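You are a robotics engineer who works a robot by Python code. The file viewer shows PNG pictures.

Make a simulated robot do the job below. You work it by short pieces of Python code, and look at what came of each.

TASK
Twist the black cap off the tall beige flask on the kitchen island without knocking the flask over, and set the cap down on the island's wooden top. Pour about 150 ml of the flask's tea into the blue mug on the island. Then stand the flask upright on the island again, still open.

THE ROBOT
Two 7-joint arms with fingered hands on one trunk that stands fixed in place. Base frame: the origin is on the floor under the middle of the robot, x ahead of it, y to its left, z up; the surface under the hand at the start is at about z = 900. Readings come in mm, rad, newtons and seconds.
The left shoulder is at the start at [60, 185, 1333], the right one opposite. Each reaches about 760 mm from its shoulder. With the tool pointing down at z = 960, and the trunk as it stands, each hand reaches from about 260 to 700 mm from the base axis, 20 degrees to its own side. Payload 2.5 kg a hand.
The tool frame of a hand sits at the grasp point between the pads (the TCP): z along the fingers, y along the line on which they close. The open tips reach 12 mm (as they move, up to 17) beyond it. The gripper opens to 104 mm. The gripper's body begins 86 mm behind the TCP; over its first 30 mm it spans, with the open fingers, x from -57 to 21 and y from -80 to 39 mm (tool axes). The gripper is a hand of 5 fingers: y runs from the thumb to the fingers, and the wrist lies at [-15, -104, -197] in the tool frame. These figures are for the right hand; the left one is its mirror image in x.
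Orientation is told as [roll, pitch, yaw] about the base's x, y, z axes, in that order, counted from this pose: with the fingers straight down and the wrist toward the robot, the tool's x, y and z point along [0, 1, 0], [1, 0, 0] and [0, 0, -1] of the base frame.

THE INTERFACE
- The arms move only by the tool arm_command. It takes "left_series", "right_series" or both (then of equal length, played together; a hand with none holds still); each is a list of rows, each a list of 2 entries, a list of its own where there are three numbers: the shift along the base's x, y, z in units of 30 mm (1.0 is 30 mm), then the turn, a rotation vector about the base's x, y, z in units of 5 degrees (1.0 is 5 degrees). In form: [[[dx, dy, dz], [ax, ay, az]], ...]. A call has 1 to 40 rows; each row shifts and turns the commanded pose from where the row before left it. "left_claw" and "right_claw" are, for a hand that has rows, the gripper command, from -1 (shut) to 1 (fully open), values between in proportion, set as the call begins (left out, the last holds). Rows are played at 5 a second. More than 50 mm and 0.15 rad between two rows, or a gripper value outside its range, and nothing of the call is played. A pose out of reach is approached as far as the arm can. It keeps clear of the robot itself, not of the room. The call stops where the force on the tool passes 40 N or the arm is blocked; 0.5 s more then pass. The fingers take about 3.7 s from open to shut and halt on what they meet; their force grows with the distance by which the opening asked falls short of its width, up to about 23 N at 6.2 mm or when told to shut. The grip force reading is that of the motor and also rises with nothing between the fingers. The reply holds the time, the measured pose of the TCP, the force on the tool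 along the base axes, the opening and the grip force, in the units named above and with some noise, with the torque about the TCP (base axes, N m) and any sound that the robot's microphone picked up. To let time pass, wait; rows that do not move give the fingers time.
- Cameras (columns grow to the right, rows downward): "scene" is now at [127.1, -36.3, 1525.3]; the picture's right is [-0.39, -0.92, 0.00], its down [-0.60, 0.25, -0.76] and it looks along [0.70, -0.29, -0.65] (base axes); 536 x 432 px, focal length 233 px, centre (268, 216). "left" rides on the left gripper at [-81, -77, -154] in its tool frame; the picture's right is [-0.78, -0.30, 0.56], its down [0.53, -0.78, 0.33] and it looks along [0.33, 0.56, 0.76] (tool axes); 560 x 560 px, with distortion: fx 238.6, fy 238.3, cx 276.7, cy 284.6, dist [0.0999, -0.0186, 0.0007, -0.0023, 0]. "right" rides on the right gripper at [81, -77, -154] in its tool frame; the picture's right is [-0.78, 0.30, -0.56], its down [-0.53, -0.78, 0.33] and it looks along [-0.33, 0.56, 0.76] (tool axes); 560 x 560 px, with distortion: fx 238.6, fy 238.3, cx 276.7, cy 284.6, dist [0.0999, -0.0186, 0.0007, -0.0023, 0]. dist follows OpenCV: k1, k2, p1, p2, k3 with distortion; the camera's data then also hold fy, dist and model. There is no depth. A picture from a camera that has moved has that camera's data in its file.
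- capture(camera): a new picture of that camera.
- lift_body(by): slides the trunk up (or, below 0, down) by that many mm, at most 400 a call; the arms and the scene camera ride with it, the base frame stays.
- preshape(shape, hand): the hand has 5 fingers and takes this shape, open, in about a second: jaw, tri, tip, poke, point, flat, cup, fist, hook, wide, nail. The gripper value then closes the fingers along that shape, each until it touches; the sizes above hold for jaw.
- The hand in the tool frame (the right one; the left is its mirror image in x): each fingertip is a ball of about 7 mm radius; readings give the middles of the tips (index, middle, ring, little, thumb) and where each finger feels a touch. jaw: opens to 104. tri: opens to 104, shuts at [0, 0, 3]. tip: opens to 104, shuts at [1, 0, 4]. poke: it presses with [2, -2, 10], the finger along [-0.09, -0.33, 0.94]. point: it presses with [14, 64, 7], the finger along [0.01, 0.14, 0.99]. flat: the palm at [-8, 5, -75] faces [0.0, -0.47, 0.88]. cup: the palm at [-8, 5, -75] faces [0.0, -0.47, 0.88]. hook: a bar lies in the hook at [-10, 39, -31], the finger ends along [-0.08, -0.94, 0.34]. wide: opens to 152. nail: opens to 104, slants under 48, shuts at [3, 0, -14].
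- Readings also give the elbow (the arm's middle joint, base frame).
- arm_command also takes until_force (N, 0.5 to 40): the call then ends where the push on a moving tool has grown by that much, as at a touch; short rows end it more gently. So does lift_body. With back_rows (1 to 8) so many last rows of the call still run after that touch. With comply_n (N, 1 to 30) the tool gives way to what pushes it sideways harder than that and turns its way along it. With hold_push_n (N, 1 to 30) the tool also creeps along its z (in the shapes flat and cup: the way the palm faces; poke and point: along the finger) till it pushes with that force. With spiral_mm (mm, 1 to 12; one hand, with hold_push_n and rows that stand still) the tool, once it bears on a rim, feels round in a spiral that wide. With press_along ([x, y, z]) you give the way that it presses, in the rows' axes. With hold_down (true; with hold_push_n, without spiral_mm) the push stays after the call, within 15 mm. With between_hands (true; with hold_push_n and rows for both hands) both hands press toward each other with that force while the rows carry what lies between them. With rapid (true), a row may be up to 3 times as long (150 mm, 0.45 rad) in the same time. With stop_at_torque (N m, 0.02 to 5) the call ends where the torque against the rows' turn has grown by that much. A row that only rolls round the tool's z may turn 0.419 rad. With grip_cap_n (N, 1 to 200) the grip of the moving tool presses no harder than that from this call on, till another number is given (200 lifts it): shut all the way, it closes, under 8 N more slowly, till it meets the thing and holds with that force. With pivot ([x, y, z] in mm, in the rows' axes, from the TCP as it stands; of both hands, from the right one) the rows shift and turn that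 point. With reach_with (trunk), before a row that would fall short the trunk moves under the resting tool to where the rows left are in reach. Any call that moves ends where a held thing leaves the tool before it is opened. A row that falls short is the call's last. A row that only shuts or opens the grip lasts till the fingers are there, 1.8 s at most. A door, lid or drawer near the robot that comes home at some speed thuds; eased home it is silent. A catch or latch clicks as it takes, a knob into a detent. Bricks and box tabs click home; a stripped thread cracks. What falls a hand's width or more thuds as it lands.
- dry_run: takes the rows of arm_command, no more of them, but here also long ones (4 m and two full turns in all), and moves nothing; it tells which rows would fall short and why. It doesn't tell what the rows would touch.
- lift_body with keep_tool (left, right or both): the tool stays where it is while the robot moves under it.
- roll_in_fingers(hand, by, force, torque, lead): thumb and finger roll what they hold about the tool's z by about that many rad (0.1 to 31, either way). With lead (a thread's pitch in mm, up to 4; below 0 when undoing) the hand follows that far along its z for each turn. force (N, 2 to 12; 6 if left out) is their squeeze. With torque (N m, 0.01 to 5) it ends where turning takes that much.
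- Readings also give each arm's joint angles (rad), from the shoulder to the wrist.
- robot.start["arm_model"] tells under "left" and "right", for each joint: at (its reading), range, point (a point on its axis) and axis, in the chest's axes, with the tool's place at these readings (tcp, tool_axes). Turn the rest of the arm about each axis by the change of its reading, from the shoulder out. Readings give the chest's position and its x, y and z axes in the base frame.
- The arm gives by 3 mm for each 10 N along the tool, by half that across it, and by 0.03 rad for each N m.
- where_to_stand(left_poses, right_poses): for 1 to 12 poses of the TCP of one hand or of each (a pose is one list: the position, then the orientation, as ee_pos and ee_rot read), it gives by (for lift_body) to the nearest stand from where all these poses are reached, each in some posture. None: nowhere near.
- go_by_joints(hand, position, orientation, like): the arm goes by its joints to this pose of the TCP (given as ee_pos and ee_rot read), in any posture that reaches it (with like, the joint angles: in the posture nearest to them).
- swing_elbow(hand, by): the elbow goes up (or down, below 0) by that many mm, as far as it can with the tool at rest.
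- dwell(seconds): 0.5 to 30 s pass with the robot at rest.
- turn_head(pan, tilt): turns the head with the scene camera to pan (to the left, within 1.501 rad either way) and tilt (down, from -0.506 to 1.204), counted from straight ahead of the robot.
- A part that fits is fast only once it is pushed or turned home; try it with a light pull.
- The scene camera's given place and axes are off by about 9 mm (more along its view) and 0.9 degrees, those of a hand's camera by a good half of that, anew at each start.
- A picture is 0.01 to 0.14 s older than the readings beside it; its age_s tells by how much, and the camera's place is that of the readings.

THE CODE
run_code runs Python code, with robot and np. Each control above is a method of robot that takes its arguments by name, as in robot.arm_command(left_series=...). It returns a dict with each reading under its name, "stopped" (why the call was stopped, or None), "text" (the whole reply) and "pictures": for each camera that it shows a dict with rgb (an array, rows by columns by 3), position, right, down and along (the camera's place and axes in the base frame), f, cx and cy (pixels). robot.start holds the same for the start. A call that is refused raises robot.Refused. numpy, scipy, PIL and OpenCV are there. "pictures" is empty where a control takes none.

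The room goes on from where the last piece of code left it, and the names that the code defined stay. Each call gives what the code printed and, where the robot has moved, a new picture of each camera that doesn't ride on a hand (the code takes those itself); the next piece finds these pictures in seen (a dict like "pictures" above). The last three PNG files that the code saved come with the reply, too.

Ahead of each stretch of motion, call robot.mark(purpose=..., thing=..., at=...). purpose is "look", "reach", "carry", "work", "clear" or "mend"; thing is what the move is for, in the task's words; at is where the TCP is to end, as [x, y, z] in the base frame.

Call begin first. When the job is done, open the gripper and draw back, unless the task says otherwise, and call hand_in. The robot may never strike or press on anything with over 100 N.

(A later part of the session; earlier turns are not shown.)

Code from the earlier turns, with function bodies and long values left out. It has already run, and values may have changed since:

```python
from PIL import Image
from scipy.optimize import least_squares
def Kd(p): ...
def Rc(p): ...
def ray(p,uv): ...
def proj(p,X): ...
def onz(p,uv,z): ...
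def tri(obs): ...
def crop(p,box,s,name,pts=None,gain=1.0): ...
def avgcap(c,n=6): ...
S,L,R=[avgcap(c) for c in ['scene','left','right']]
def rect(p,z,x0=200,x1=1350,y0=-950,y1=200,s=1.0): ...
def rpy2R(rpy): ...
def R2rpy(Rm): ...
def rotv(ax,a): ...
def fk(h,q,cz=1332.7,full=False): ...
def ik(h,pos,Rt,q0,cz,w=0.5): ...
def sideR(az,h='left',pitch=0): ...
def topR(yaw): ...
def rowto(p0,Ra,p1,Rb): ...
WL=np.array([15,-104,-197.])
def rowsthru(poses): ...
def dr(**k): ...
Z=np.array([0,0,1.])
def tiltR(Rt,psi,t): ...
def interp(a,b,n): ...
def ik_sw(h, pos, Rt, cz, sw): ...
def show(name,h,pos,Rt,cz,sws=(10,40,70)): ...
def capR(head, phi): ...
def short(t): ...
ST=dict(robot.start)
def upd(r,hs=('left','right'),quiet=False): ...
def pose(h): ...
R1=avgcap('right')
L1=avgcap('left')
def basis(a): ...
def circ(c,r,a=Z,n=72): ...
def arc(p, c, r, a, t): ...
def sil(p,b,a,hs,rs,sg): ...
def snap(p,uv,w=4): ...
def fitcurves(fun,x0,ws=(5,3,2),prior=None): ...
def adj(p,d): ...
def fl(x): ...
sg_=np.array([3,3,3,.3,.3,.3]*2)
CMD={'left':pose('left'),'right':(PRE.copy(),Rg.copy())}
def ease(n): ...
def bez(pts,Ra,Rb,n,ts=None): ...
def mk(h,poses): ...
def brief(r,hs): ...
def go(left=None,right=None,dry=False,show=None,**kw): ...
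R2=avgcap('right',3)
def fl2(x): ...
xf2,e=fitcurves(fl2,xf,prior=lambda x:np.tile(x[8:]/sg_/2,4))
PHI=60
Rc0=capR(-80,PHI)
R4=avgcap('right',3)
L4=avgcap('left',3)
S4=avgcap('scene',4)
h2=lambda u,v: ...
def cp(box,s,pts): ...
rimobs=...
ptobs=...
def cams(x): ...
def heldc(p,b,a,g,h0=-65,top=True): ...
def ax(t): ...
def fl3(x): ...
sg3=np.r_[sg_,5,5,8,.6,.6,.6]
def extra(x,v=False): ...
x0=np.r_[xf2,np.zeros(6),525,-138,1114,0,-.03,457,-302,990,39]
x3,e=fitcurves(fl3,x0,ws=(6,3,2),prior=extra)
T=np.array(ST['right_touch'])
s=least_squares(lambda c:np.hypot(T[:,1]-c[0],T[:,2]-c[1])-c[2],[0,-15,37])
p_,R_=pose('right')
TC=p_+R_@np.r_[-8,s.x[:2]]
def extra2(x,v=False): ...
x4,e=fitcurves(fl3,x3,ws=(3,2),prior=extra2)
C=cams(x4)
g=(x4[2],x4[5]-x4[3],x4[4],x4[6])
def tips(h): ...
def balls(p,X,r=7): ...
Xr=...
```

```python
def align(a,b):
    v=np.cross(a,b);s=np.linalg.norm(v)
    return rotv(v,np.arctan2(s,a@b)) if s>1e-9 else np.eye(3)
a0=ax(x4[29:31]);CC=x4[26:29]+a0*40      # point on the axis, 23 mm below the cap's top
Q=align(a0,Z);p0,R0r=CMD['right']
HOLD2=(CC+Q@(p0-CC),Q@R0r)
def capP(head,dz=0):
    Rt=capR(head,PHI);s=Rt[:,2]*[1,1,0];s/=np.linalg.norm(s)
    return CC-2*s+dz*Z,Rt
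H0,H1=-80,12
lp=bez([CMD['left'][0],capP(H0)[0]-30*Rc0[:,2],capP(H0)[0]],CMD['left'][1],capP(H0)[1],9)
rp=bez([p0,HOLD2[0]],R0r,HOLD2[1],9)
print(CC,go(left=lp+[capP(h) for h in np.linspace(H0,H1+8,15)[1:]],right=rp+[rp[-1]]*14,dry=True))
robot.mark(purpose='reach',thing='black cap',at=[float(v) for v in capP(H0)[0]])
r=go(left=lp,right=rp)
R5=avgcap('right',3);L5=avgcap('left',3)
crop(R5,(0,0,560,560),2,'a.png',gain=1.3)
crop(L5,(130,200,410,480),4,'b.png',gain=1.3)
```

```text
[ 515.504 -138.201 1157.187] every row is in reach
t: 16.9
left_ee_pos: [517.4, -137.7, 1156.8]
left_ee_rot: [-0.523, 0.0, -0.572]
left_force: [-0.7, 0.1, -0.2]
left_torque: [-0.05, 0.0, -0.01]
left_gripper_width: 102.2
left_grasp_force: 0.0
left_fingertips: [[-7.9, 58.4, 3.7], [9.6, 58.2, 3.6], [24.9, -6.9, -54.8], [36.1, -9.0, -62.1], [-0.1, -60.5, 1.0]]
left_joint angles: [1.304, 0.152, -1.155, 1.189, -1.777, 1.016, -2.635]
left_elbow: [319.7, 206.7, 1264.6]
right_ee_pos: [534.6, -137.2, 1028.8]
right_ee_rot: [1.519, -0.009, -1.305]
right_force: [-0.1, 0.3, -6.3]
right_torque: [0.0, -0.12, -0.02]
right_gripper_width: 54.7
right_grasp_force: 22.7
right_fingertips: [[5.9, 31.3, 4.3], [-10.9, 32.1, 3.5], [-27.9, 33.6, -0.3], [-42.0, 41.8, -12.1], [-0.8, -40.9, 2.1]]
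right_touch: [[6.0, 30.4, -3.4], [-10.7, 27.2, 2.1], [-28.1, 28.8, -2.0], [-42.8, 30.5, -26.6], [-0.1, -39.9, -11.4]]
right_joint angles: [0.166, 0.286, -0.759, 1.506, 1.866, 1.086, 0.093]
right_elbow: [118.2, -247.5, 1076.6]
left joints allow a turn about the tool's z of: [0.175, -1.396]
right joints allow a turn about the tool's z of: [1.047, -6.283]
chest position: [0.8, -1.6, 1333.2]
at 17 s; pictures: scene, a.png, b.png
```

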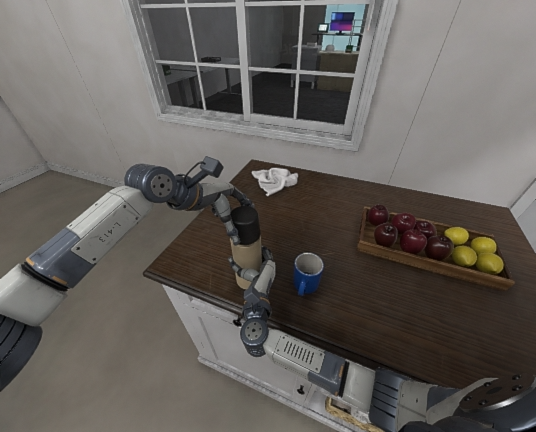

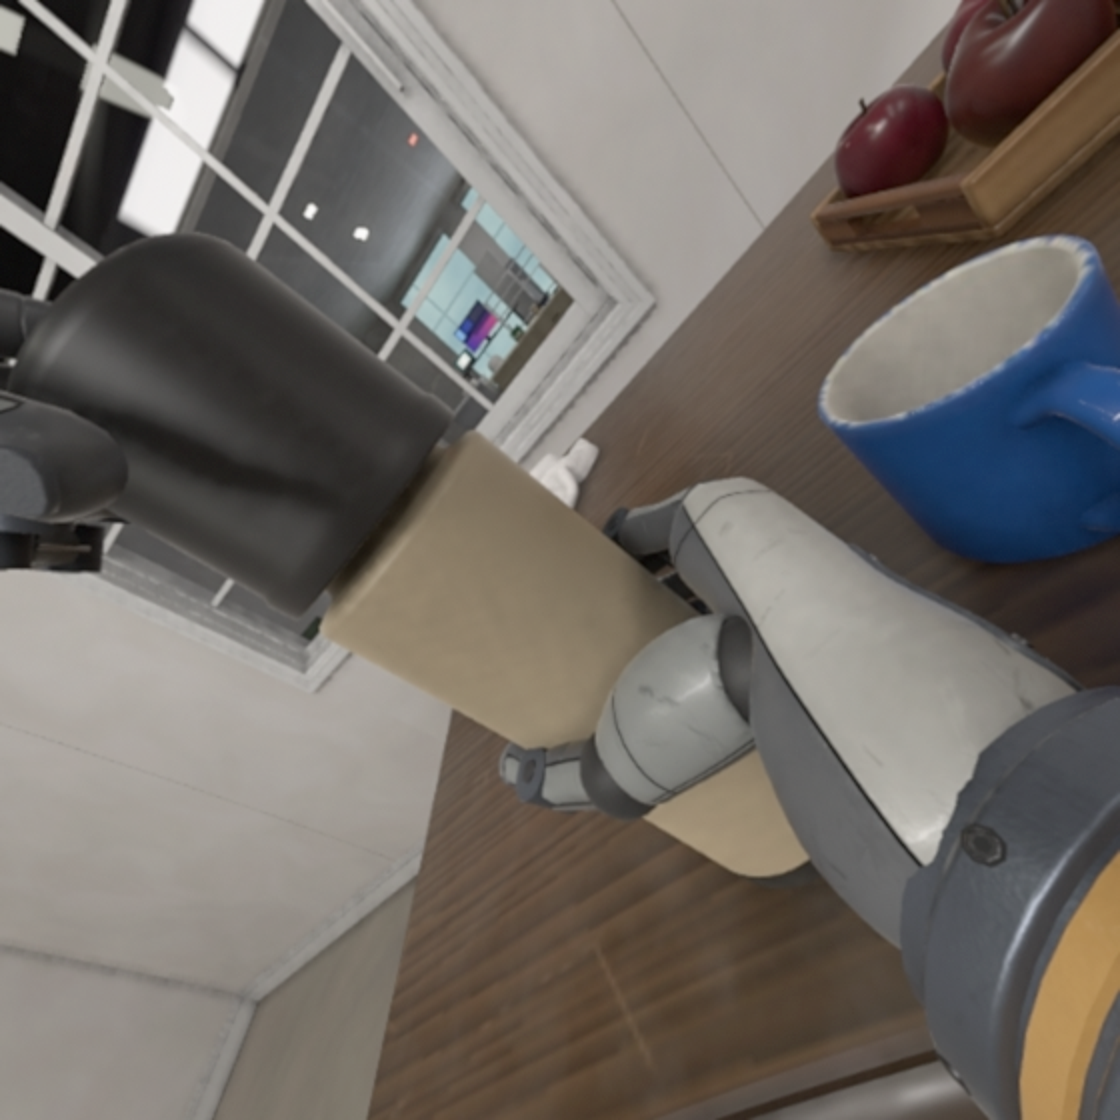

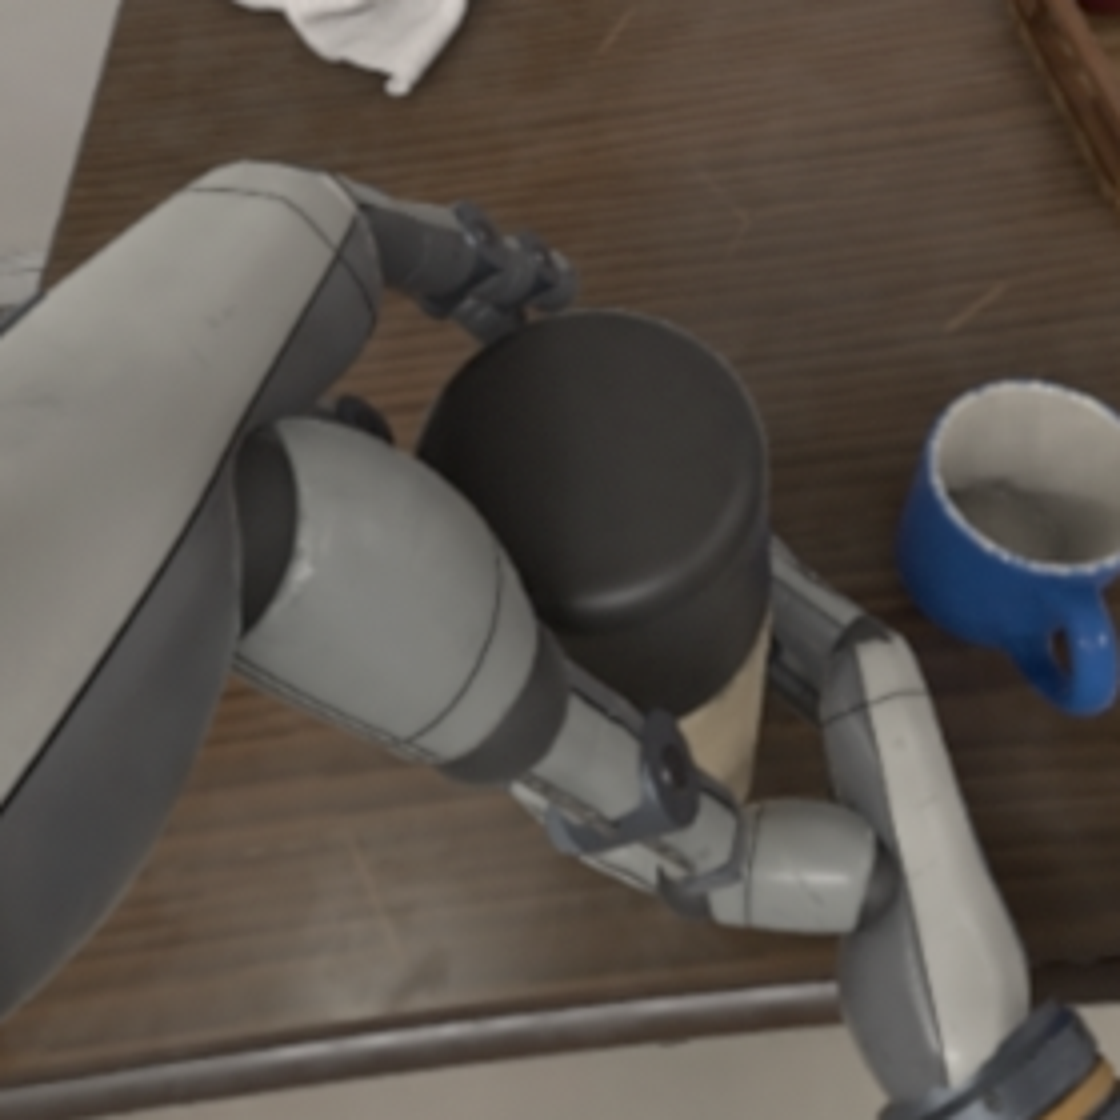

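```python
robot.mark(purpose='reach',thing='black cap',at=[float(v) for v in capP(H0)[0]])
r=go(left=[CMD['left']],left_claw=-1,show=['left','right'])
def touches(h):
    p,Rt=pose(h);return np.array([p+Rt@np.array(t) for t in ST[h+'_touch'] if t is not None and len(t)==3])
print(ST['left_touch']);print(touches('left')-CC)
R6=avgcap('right',3);L6=avgcap('left',3)
crop(R6,(0,0,560,560),2,'a.png',gain=1.3)
crop(L6,(130,200,410,480),4,'b.png',gain=1.3)
```

```text
t: 19.0
left_ee_pos: [517.2, -137.3, 1156.8]
left_ee_rot: [-0.521, 0.002, -0.572]
left_force: [-0.8, 0.3, -0.4]
left_mean force: [-0.21, 0.07, -0.01]
left_torque: [0.06, 0.06, -0.03]
left_gripper_width: 63.3
left_grasp_force: 22.7
left_fingertips: [[-8.8, 41.5, 4.3], [8.2, 41.5, 4.6], [24.4, -7.3, -61.1], [36.0, -7.9, -66.5], [-0.2, -38.6, 3.0]]
left_touch: [[-8.1, 37.6, 3.6], [7.9, 37.3, 4.8], -, -, [-1.5, -34.7, 4.4]]
left_joint angles: [1.304, 0.152, -1.155, 1.185, -1.773, 1.019, -2.639]
left_elbow: [323.0, 210.3, 1268.8]
right_ee_pos: [534.8, -137.1, 1028.9]
right_ee_rot: [1.519, -0.009, -1.304]
right_force: [0.5, 0.8, -6.0]
right_mean force: [0.07, 0.03, -5.91]
right_torque: [0.03, -0.13, 0.05]
right_gripper_width: 54.3
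right_grasp_force: 22.7
right_fingertips: [[5.9, 31.3, 4.3], [-11.0, 31.2, 3.9], [-27.4, 33.1, 0.3], [-43.1, 42.3, -11.5], [-0.8, -40.9, 2.1]]
right_touch: [[5.6, 29.1, -2.9], [-10.1, 27.0, 0.8], [-27.8, 29.1, -1.5], [-44.2, 31.1, -27.1], [-0.1, -40.0, -12.1]]
right_joint angles: [0.168, 0.288, -0.759, 1.506, 1.866, 1.084, 0.094]
right_elbow: [118.2, -247.5, 1076.6]
left joints allow a turn about the tool's z of: [0.175, -1.396]
chest position: [0.7, -1.6, 1333.2]
[[-8.1, 37.6, 3.6], [7.9, 37.3, 4.8], None, None, [-1.5, -34.7, 4.4]]
[[ 28.54  -26.867   0.447]
 [ 35.461 -15.529  -8.557]
 [-29.375  16.753  -3.387]]
at 19 s; pictures: scene, a.png, b.png
```

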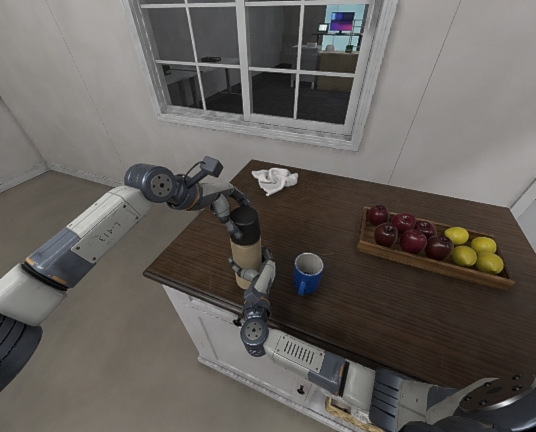

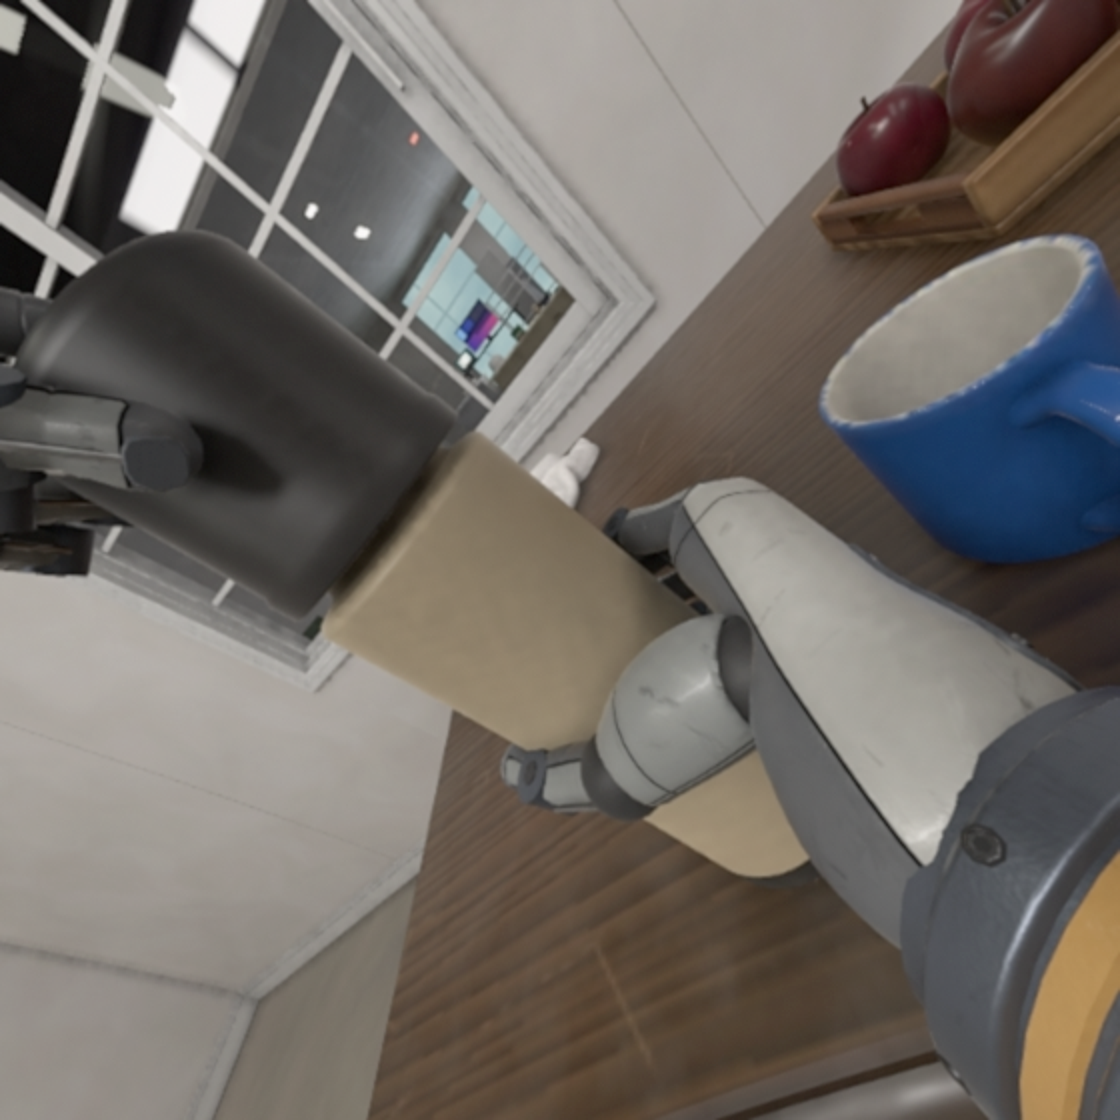

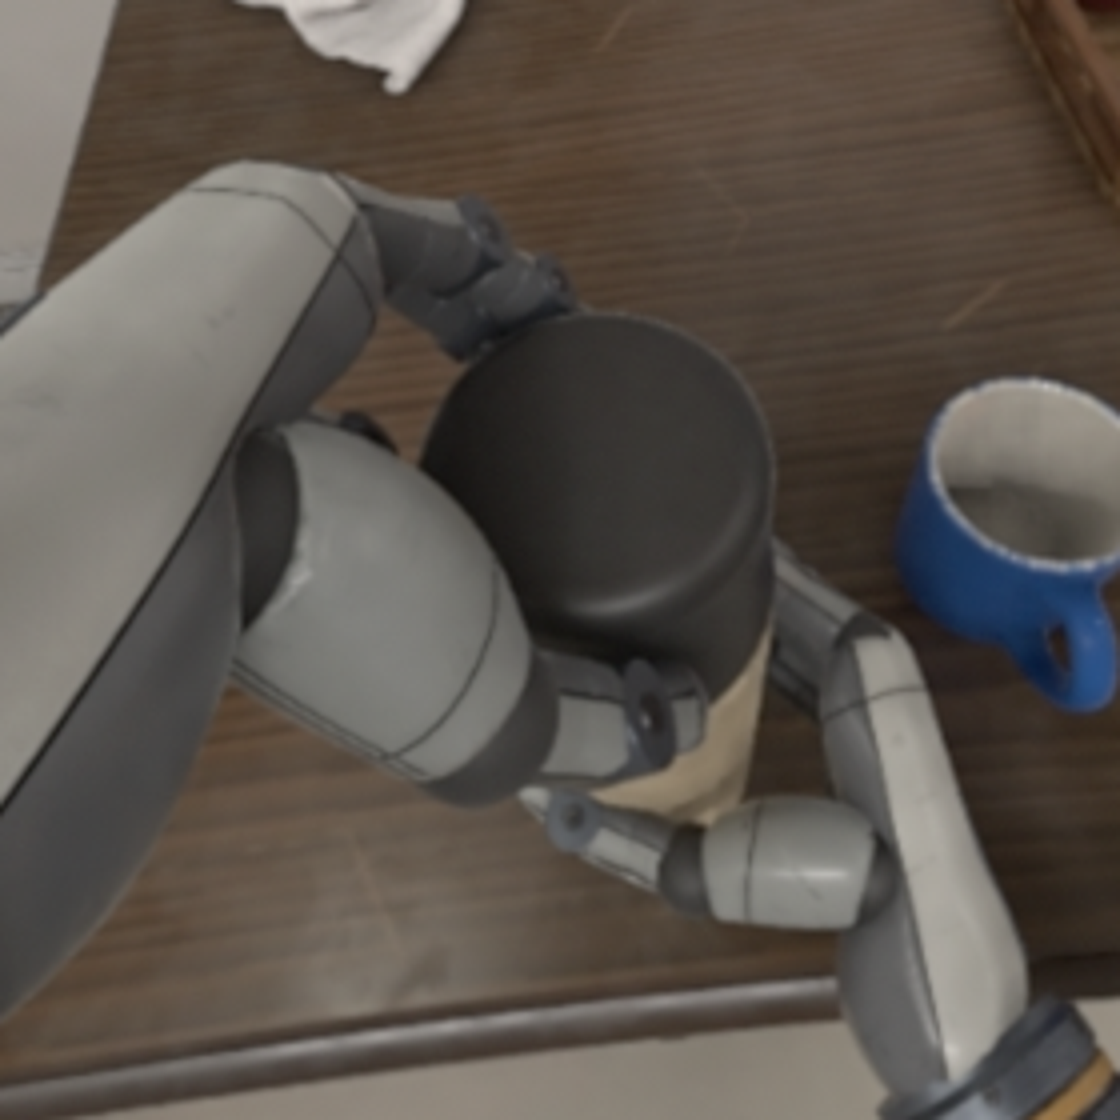

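```python
AXP=CC+np.array([1.6,-1.1,0])
def turn(h,deg,n,rise=0,ts=None,c=None):
    p,Rt=CMD[h];c=AXP if c is None else c;ts=np.arange(1,n+1)/n if ts is None else ts
    return [(c+rotv(Z,np.radians(deg*t))@(p-c)+rise*t*Z,rotv(Z,np.radians(deg*t))@Rt) for t in ts]
def ft(): print('t',ST['t'],'| L',ST['left_force'],ST['left_torque'],ST['left_gripper_width'],'| R',ST['right_force'],ST['right_torque'],ST['right_gripper_width'],[l for l in ST['text'].split('\n') if 'sound' in l.lower() or 'heard' in l.lower()])
robot.mark(purpose='work',thing='black cap',at=[float(v) for v in CC])
r=go(left=turn('left',10,4,0.1),show=[]);ft()
r=go(left=turn('left',18,4,0.2),show=['left','right']);ft()
R7=avgcap('right',3);L7=avgcap('left',3)
crop(R7,(0,0,560,560),2,'a.png',gain=1.3)
crop(L7,(130,200,410,480),4,'b.png',gain=1.3)
```

```text
t 20.3 | L [-3.0, 0.7, -0.3] [0.11, 0.21, -0.5] 63.0 | R [2.3, -0.7, -7.0] [-0.01, -0.11, 0.53] 53.2 []
t: 22.2
left_ee_pos: [513.8, -138.1, 1156.8]
left_ee_rot: [-0.524, -0.005, -0.091]
left_force: [0.6, -1.1, 1.0]
left_torque: [0.04, -0.17, -0.04]
left_gripper_width: 63.0
left_grasp_force: 23.2
left_fingertips: [[-7.5, 41.9, 3.2], [8.0, 39.7, 4.2], [24.6, -4.9, -66.0], [37.0, -5.1, -71.2], [-1.8, -39.6, 3.7]]
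left_touch: [[-6.9, 36.1, 3.9], [7.7, 35.8, 4.4], -, -, [-3.8, -35.5, 3.8]]
left_joint angles: [1.3, 0.194, -1.264, 1.513, -2.309, 1.119, -1.752]
left_elbow: [320.7, 217.8, 1267.7]
right_ee_pos: [534.6, -137.5, 1028.4]
right_ee_rot: [1.518, -0.009, -1.309]
right_force: [0.6, 0.3, -7.1]
right_torque: [-0.05, 0.01, 0.05]
right_gripper_width: 53.3
right_grasp_force: 22.9
right_fingertips: [[5.7, 30.5, 3.6], [-11.6, 29.9, 4.4], [-27.4, 33.1, 0.3], [-41.8, 43.4, -11.9], [1.2, -39.9, 1.1]]
right_touch: [[6.2, 30.8, -5.8], [-11.4, 25.9, 1.5], [-27.4, 29.0, -3.9], [-44.2, 30.5, -31.5], [0.3, -37.5, -10.8]]
right_joint angles: [0.166, 0.284, -0.759, 1.504, 1.866, 1.087, 0.091]
right_elbow: [118.1, -247.7, 1076.8]
left joints allow a turn about the tool's z of: [0.698, -1.396]
chest position: [0.7, -1.5, 1333.2]
t 22.2 | L [0.6, -1.1, 1.0] [0.04, -0.17, -0.04] 63.0 | R [0.6, 0.3, -7.1] [-0.05, 0.01, 0.05] 53.3 []
at 22 s; pictures: scene, a.png, b.png
```

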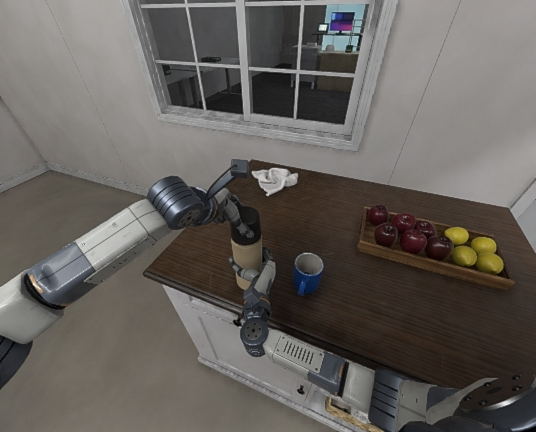

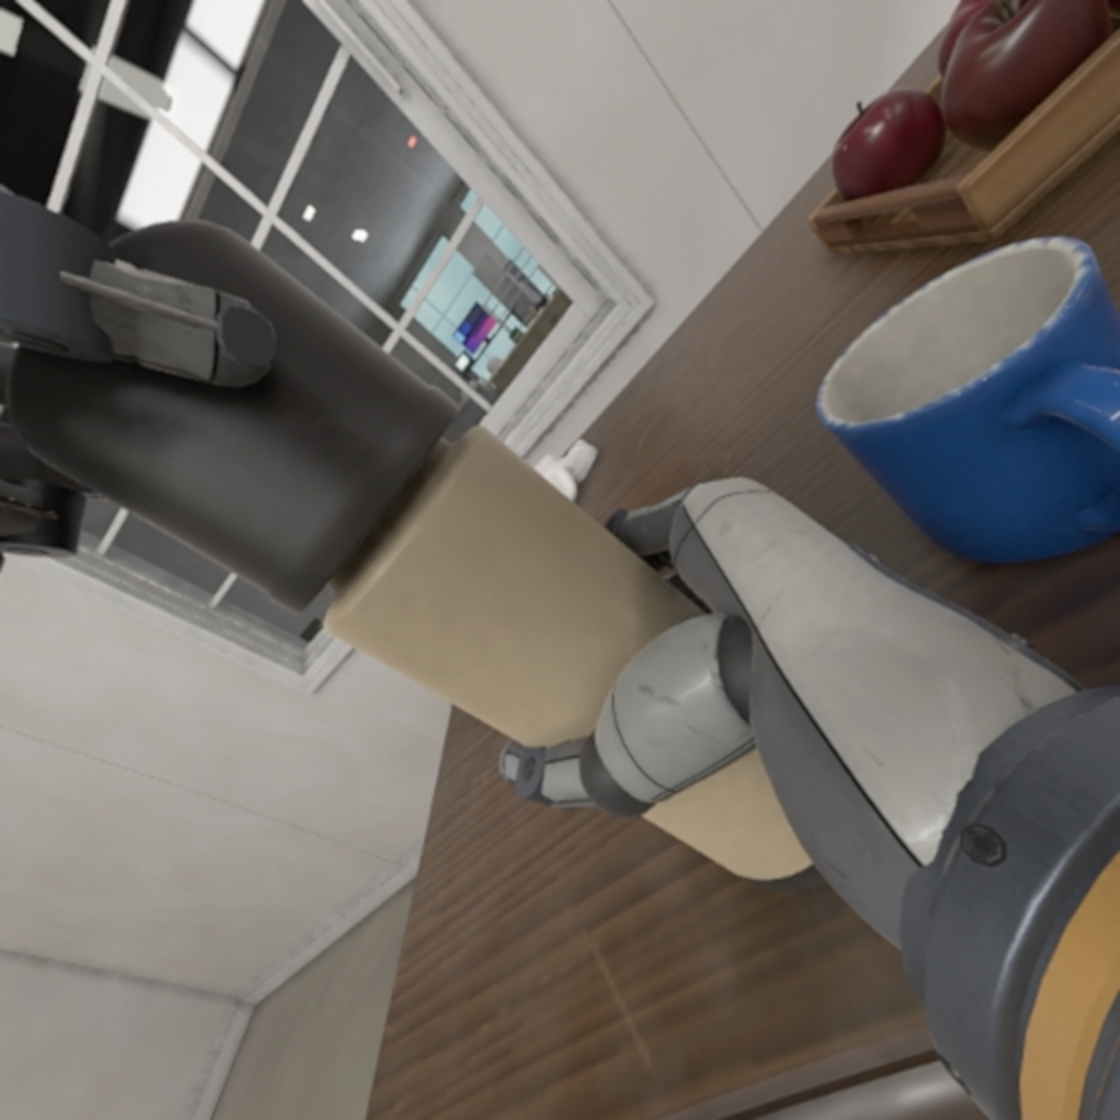

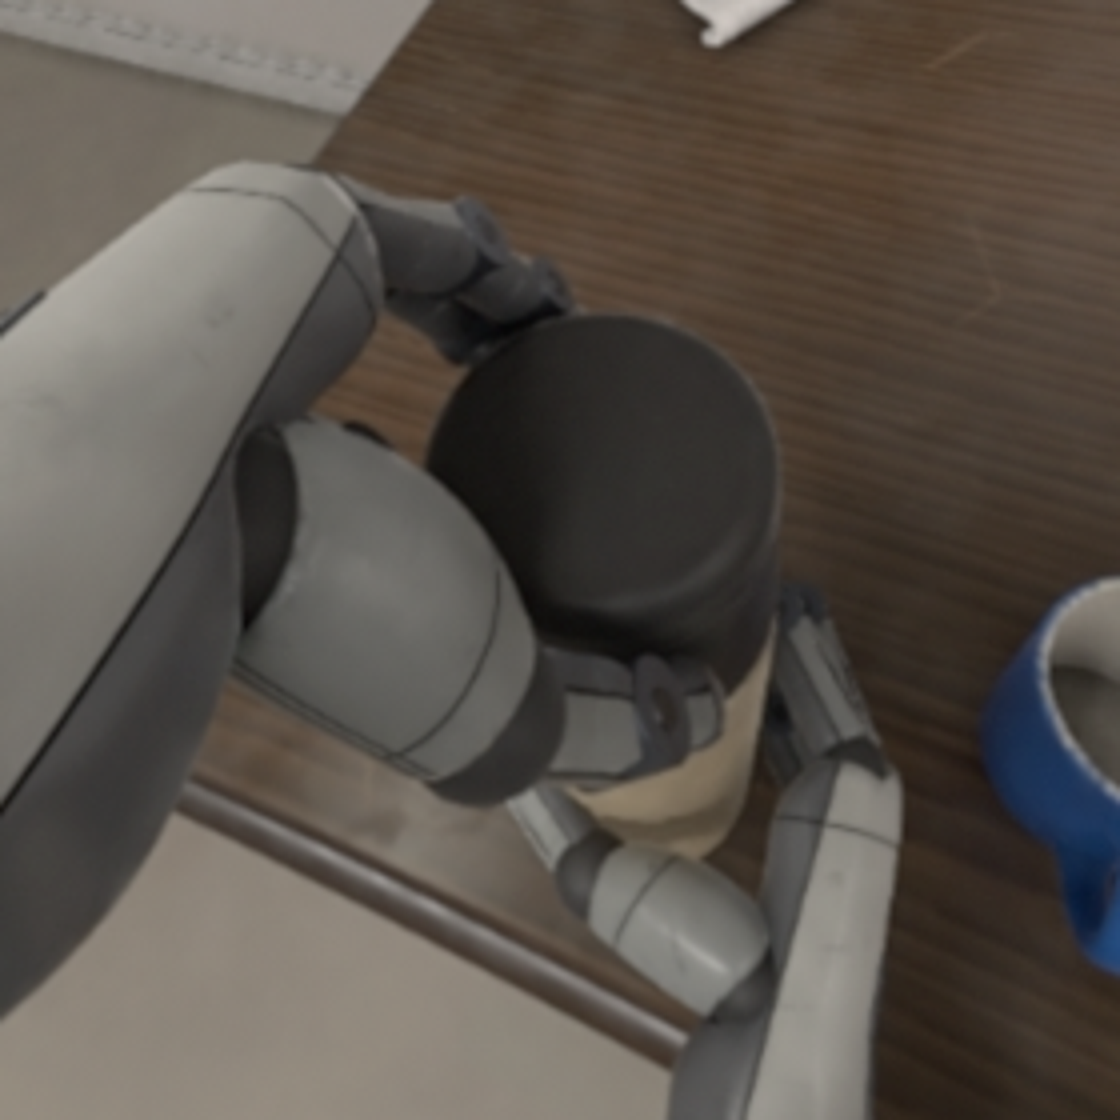

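```python
print(CMD['left'][0],pose('left')[0])
def head_now(): w=-(pose('left')[1]@WL);return np.degrees(np.arctan2(w[1],w[0]))
def trap(n,k=2):
    v=np.minimum(np.minimum(np.arange(1,n+1),np.arange(n,0,-1)),k).astype(float);return np.cumsum(v)/v.sum()
path=turn('left',15-head_now(),10,1.5,trap(10))
CMD['left']=pose('left')
print(go(left=path,dry=True))
r=go(left=path+[path[-1]]*2,show=['left','right']);print(path[-1][0])
R8=avgcap('right',3);L8=avgcap('left',3)
crop(R8,(0,0,560,560),2,'a.png',gain=1.3)
crop(L8,(0,0,560,560),2,'b.png',gain=1.3)
```

```text
[ 515.349 -137.089 1157.487] [ 513.8 -138.1 1156.8]
every row is in reach
t: 24.8
left_ee_pos: [514.7, -139.9, 1159.0]
left_ee_rot: [-0.521, 0.008, 1.084]
left_force: [-0.9, -1.4, -1.1]
left_mean force: [-1.23, -1.7, -1.11]
left_torque: [0.05, 0.02, -0.07]
left_gripper_width: 63.5
left_grasp_force: 23.0
left_fingertips: [[-8.6, 41.3, 3.6], [8.9, 41.9, 3.5], [24.6, -4.9, -66.0], [37.0, -5.1, -71.2], [1.5, -39.6, 2.8]]
left_touch: [[-7.9, 37.0, 3.6], [7.6, 37.0, 4.5], -, -, [1.2, -35.2, 3.2]]
left_joint angles: [1.557, -0.344, -1.588, 1.072, -2.342, 1.799, -0.546]
left_elbow: [304.5, 76.3, 1329.8]
right_ee_pos: [535.0, -137.1, 1028.8]
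right_ee_rot: [1.518, -0.014, -1.307]
right_force: [1.1, 1.6, -5.7]
right_mean force: [1.13, 1.09, -5.33]
right_torque: [-0.23, 0.06, 0.03]
right_gripper_width: 52.8
right_grasp_force: 23.0
right_fingertips: [[5.7, 30.5, 3.6], [-11.6, 29.9, 4.4], [-27.2, 32.0, -0.5], [-41.8, 43.0, -12.2], [-0.4, -39.7, 1.8]]
right_touch: [[6.0, 29.6, -6.0], [-11.5, 25.9, 1.3], [-28.6, 28.0, -2.7], [-43.6, 29.3, -30.5], [-0.5, -38.3, -11.2]]
right_joint angles: [0.168, 0.284, -0.759, 1.506, 1.866, 1.087, 0.084]
right_elbow: [119.7, -247.5, 1076.2]
left joints allow a turn about the tool's z of: [3.316, -0.175]
chest position: [0.7, -1.5, 1332.8]
[ 514.381 -140.052 1158.987]
at 25 s; pictures: scene, a.png, b.png
```

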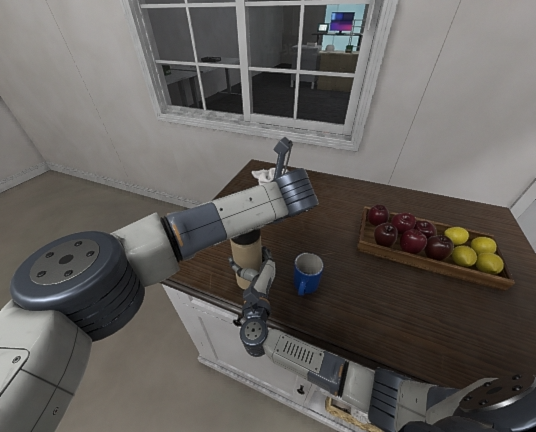

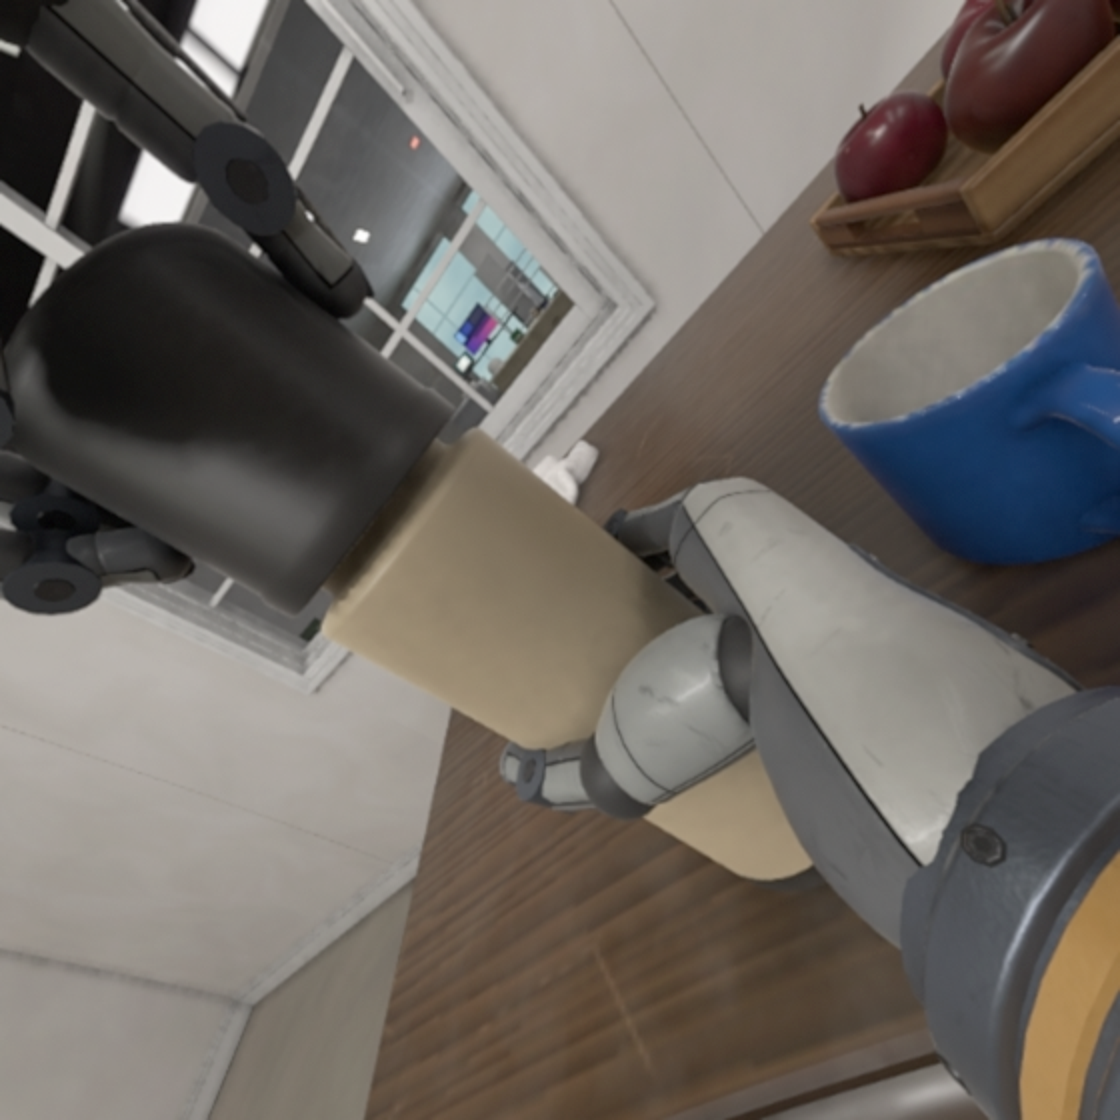

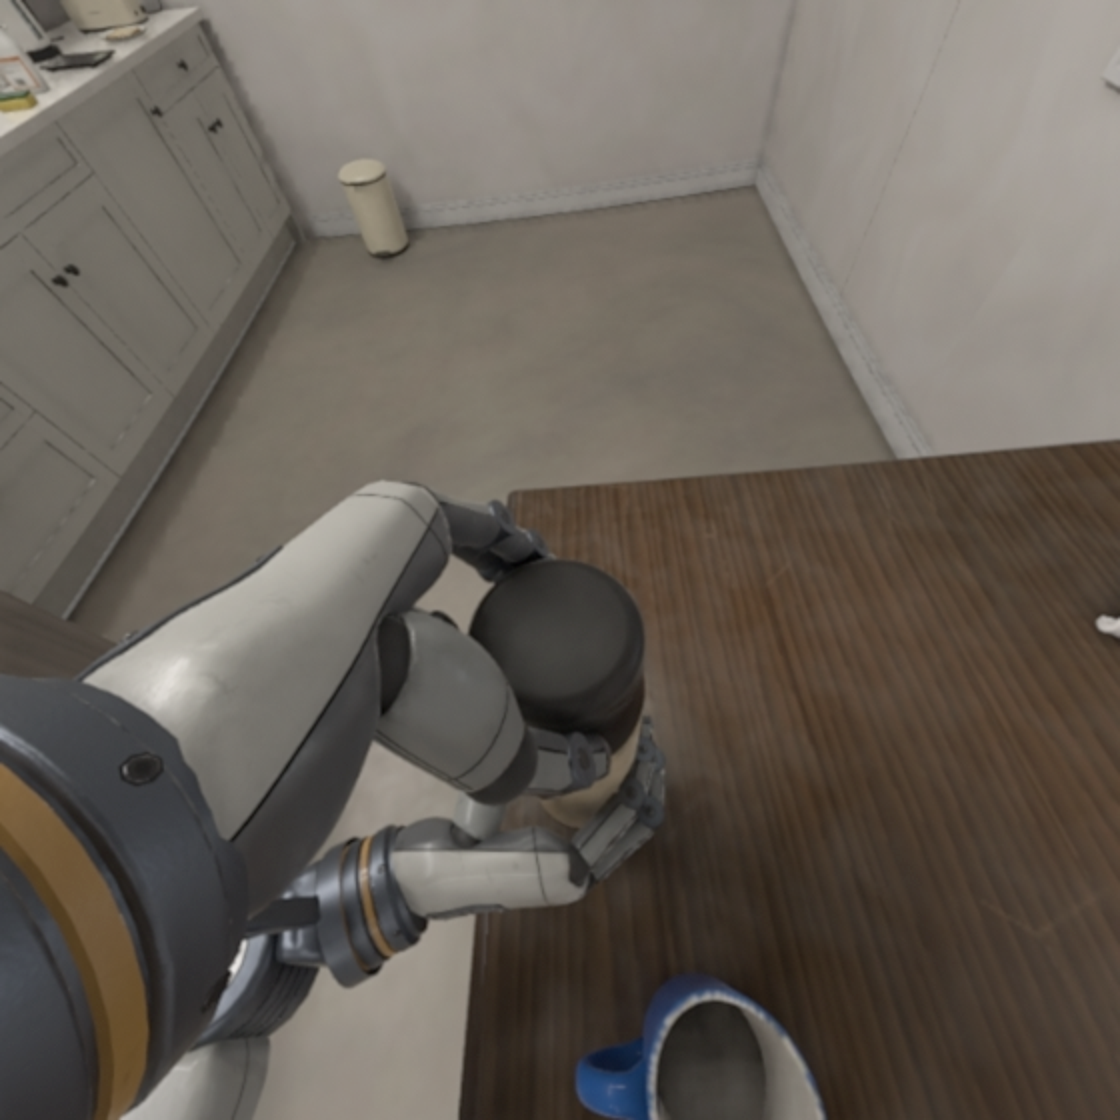

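```python
def capP2(head,dz):
    Rt=capR(head,PHI);s=Rt[:,2]*[1,1,0];s/=np.linalg.norm(s)
    return AXP-2*s-1.5*Rt[:,1]+dz*Z,Rt
def sweep(h0,h1,z0,z1,n=13): return [capP2(h0+(h1-h0)*t,z0+(z1-z0)*t) for t in trap(n)]
def sync(h): CMD[h]=pose(h)
def stroke(zg,rise,h0=-81,h1=15):
    robot.mark(purpose='work',thing='black cap',at=[float(v) for v in capP2(h1,zg+rise)[0]])
    sync('left');go(left=[CMD['left']],left_claw=0.65,show=[]);ft()
    sync('left');path=sweep(head_now(),h0,CMD['left'][0][2]-AXP[2],zg)
    t=go(left=path,dry=True)
    if 'every row' not in t: print(t);return
    r=go(left=path,show=[]);ft()
    if r['stopped']: return
    sync('left');go(left=[CMD['left']],left_claw=-1,show=[]);ft();print(ST['left_touch'])
    sync('left');path=sweep(h0,h1,zg,zg+rise)
    r=go(left=path+[path[-1]]*2,show=['left','right'])
def gapstrip(ps,name):
    ims=[Image.fromarray((255*(p['rgb']/255.)**(1/1.4)).astype(np.uint8)).crop((125,185,255,335)).resize((390,450),Image.BICUBIC) for p in ps]
    W=Image.new('RGB',(390*len(ims),450));[W.paste(im,(390*i,0)) for i,im in enumerate(ims)];W.save(name)
AXP=CC+np.array([1.0,-1.5,0])
stroke(0.5,2.5)
R9=avgcap('right',3);L9=avgcap('left',3)
crop(R9,(0,0,560,560),2,'a.png',gain=1.3);gapstrip([R6,R8,R9],'b.png')
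```

```text
t 26.1 | L [-0.1, -0.4, 0.4] [0.01, 0.0, -0.02] 85.5 | R [-0.7, 0.8, -6.1] [-0.03, -0.16, 0.0] 52.8 []
t 29.1 | L [-0.4, -0.2, 0.4] [0.01, 0.01, -0.01] 85.2 | R [0.0, -0.2, -6.4] [0.0, -0.15, 0.01] 53.3 []
t 30.8 | L [0.2, 0.8, -0.1] [0.01, -0.03, 0.11] 62.8 | R [0.1, 0.7, -6.9] [-0.02, -0.14, -0.09] 53.3 []
[[-10.4, 36.0, 4.1], [6.9, 35.1, 5.4], None, None, [-0.3, -36.8, 3.0]]
t: 34.1
left_ee_pos: [513.1, -141.4, 1159.2]
left_ee_rot: [-0.519, -0.003, 1.072]
left_force: [-2.1, 1.6, -0.7]
left_mean force: [-2.1, 1.48, -1.17]
left_torque: [0.08, -0.06, -0.05]
left_gripper_width: 60.7
left_grasp_force: 22.7
left_fingertips: [[-9.6, 40.3, 4.6], [8.9, 39.1, 3.6], [25.0, -3.9, -65.3], [37.0, -4.5, -70.7], [0.2, -41.9, 3.3]]
left_touch: [[-8.9, 36.0, 4.0], [7.9, 34.9, 5.6], -, -, [0.5, -37.3, 2.2]]
left_joint angles: [1.6, -0.347, -1.646, 1.077, -2.274, 1.77, -0.529]
left_elbow: [308.4, 75.8, 1338.2]
right_ee_pos: [534.7, -136.6, 1028.4]
right_ee_rot: [1.516, -0.005, -1.309]
right_force: [1.5, -1.9, -4.8]
right_mean force: [1.93, -1.53, -5.19]
right_torque: [0.12, 0.18, 0.11]
right_gripper_width: 53.3
right_grasp_force: 23.3
right_fingertips: [[4.9, 31.1, 4.1], [-11.0, 30.6, 3.8], [-27.1, 31.7, -0.6], [-42.3, 43.3, -12.7], [-0.4, -38.1, 2.0]]
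right_touch: [[6.1, 30.7, -6.3], [-10.4, 26.1, 1.3], [-27.0, 27.6, -3.1], [-43.8, 29.7, -31.8], [-1.5, -36.6, -10.5]]
right_joint angles: [0.166, 0.286, -0.754, 1.513, 1.876, 1.084, 0.082]
right_elbow: [119.3, -248.3, 1076.2]
left joints allow a turn about the tool's z of: [3.316, -0.175]
chest position: [-0.5, -0.5, 1333.2]
at 34 s; pictures: scene, a.png, b.png
```

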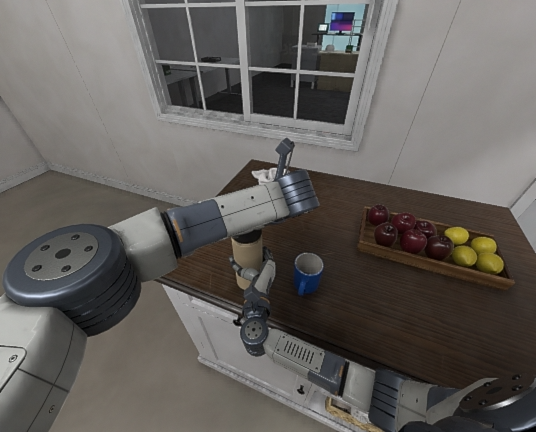

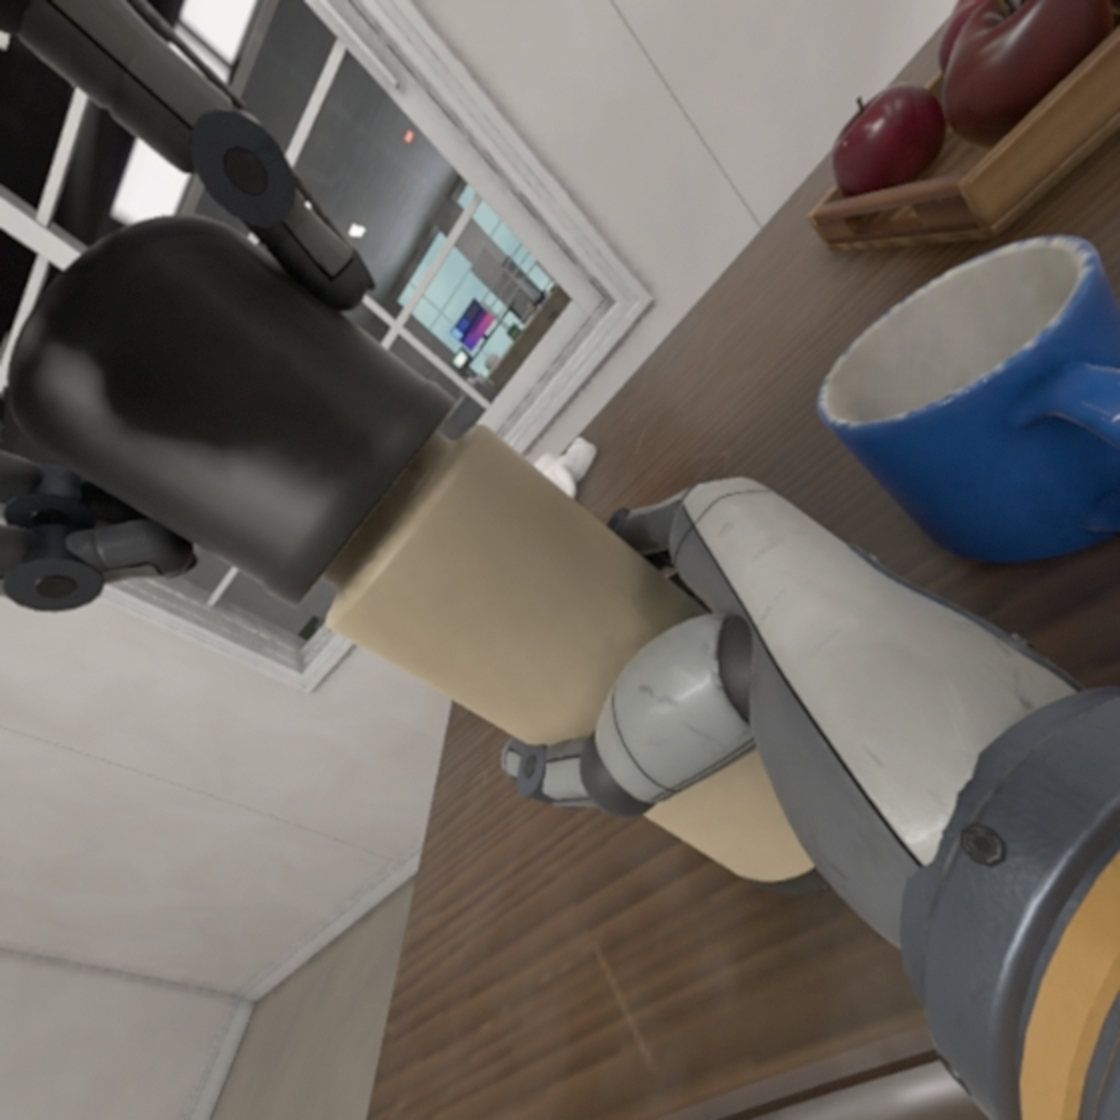

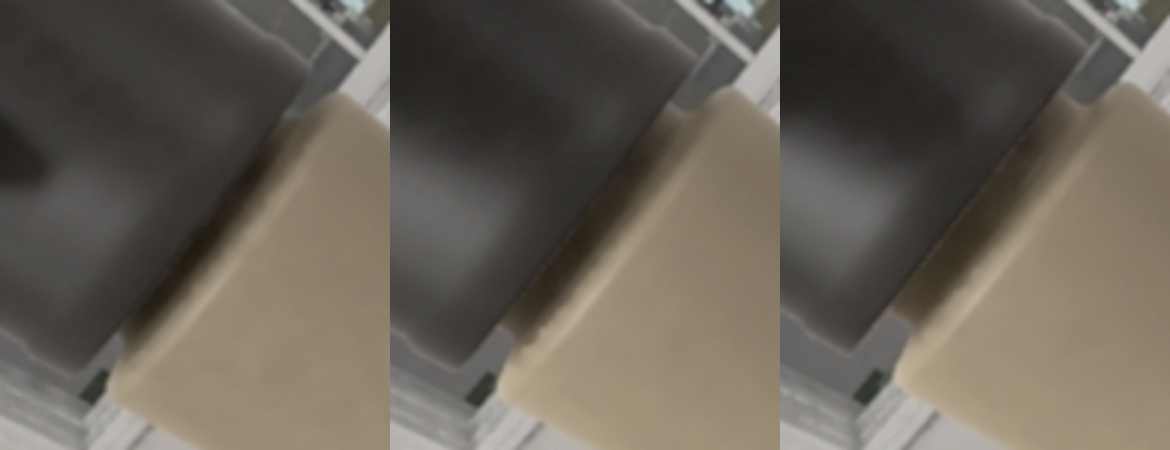

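```python
def pull(mm=3,f=3):
    sync('left');p,Rt=CMD['left']
    path=[(p+Z*mm*t,Rt) for t in (1/3,2/3,1,1,1)]
    r=go(left=path,until_force=f,show=[]);ft();print(r.get('left_mean force'),r.get('right_mean force'),ST['left_ee_pos']);return r
robot.mark(purpose='work',thing='black cap',at=[float(v) for v in pose('left')[0]+3*Z])
r=pull()
R10=avgcap('right',3);gapstrip([R8,R9,R10],'b.png')
```

```text
STOPPED stopped in row 4 (left hand): the force on the tool changed by as much as was asked; the commanded pose now lies on the row's line, as far along as the tool got
t 35.4 | L [-1.0, 0.5, -2.4] [0.11, -0.02, -0.04] 60.7 | R [0.2, -0.9, -4.0] [0.04, 0.04, 0.06] 53.3 []
None None [514.0, -139.8, 1160.7]
at 35 s; pictures: scene, b.png
```

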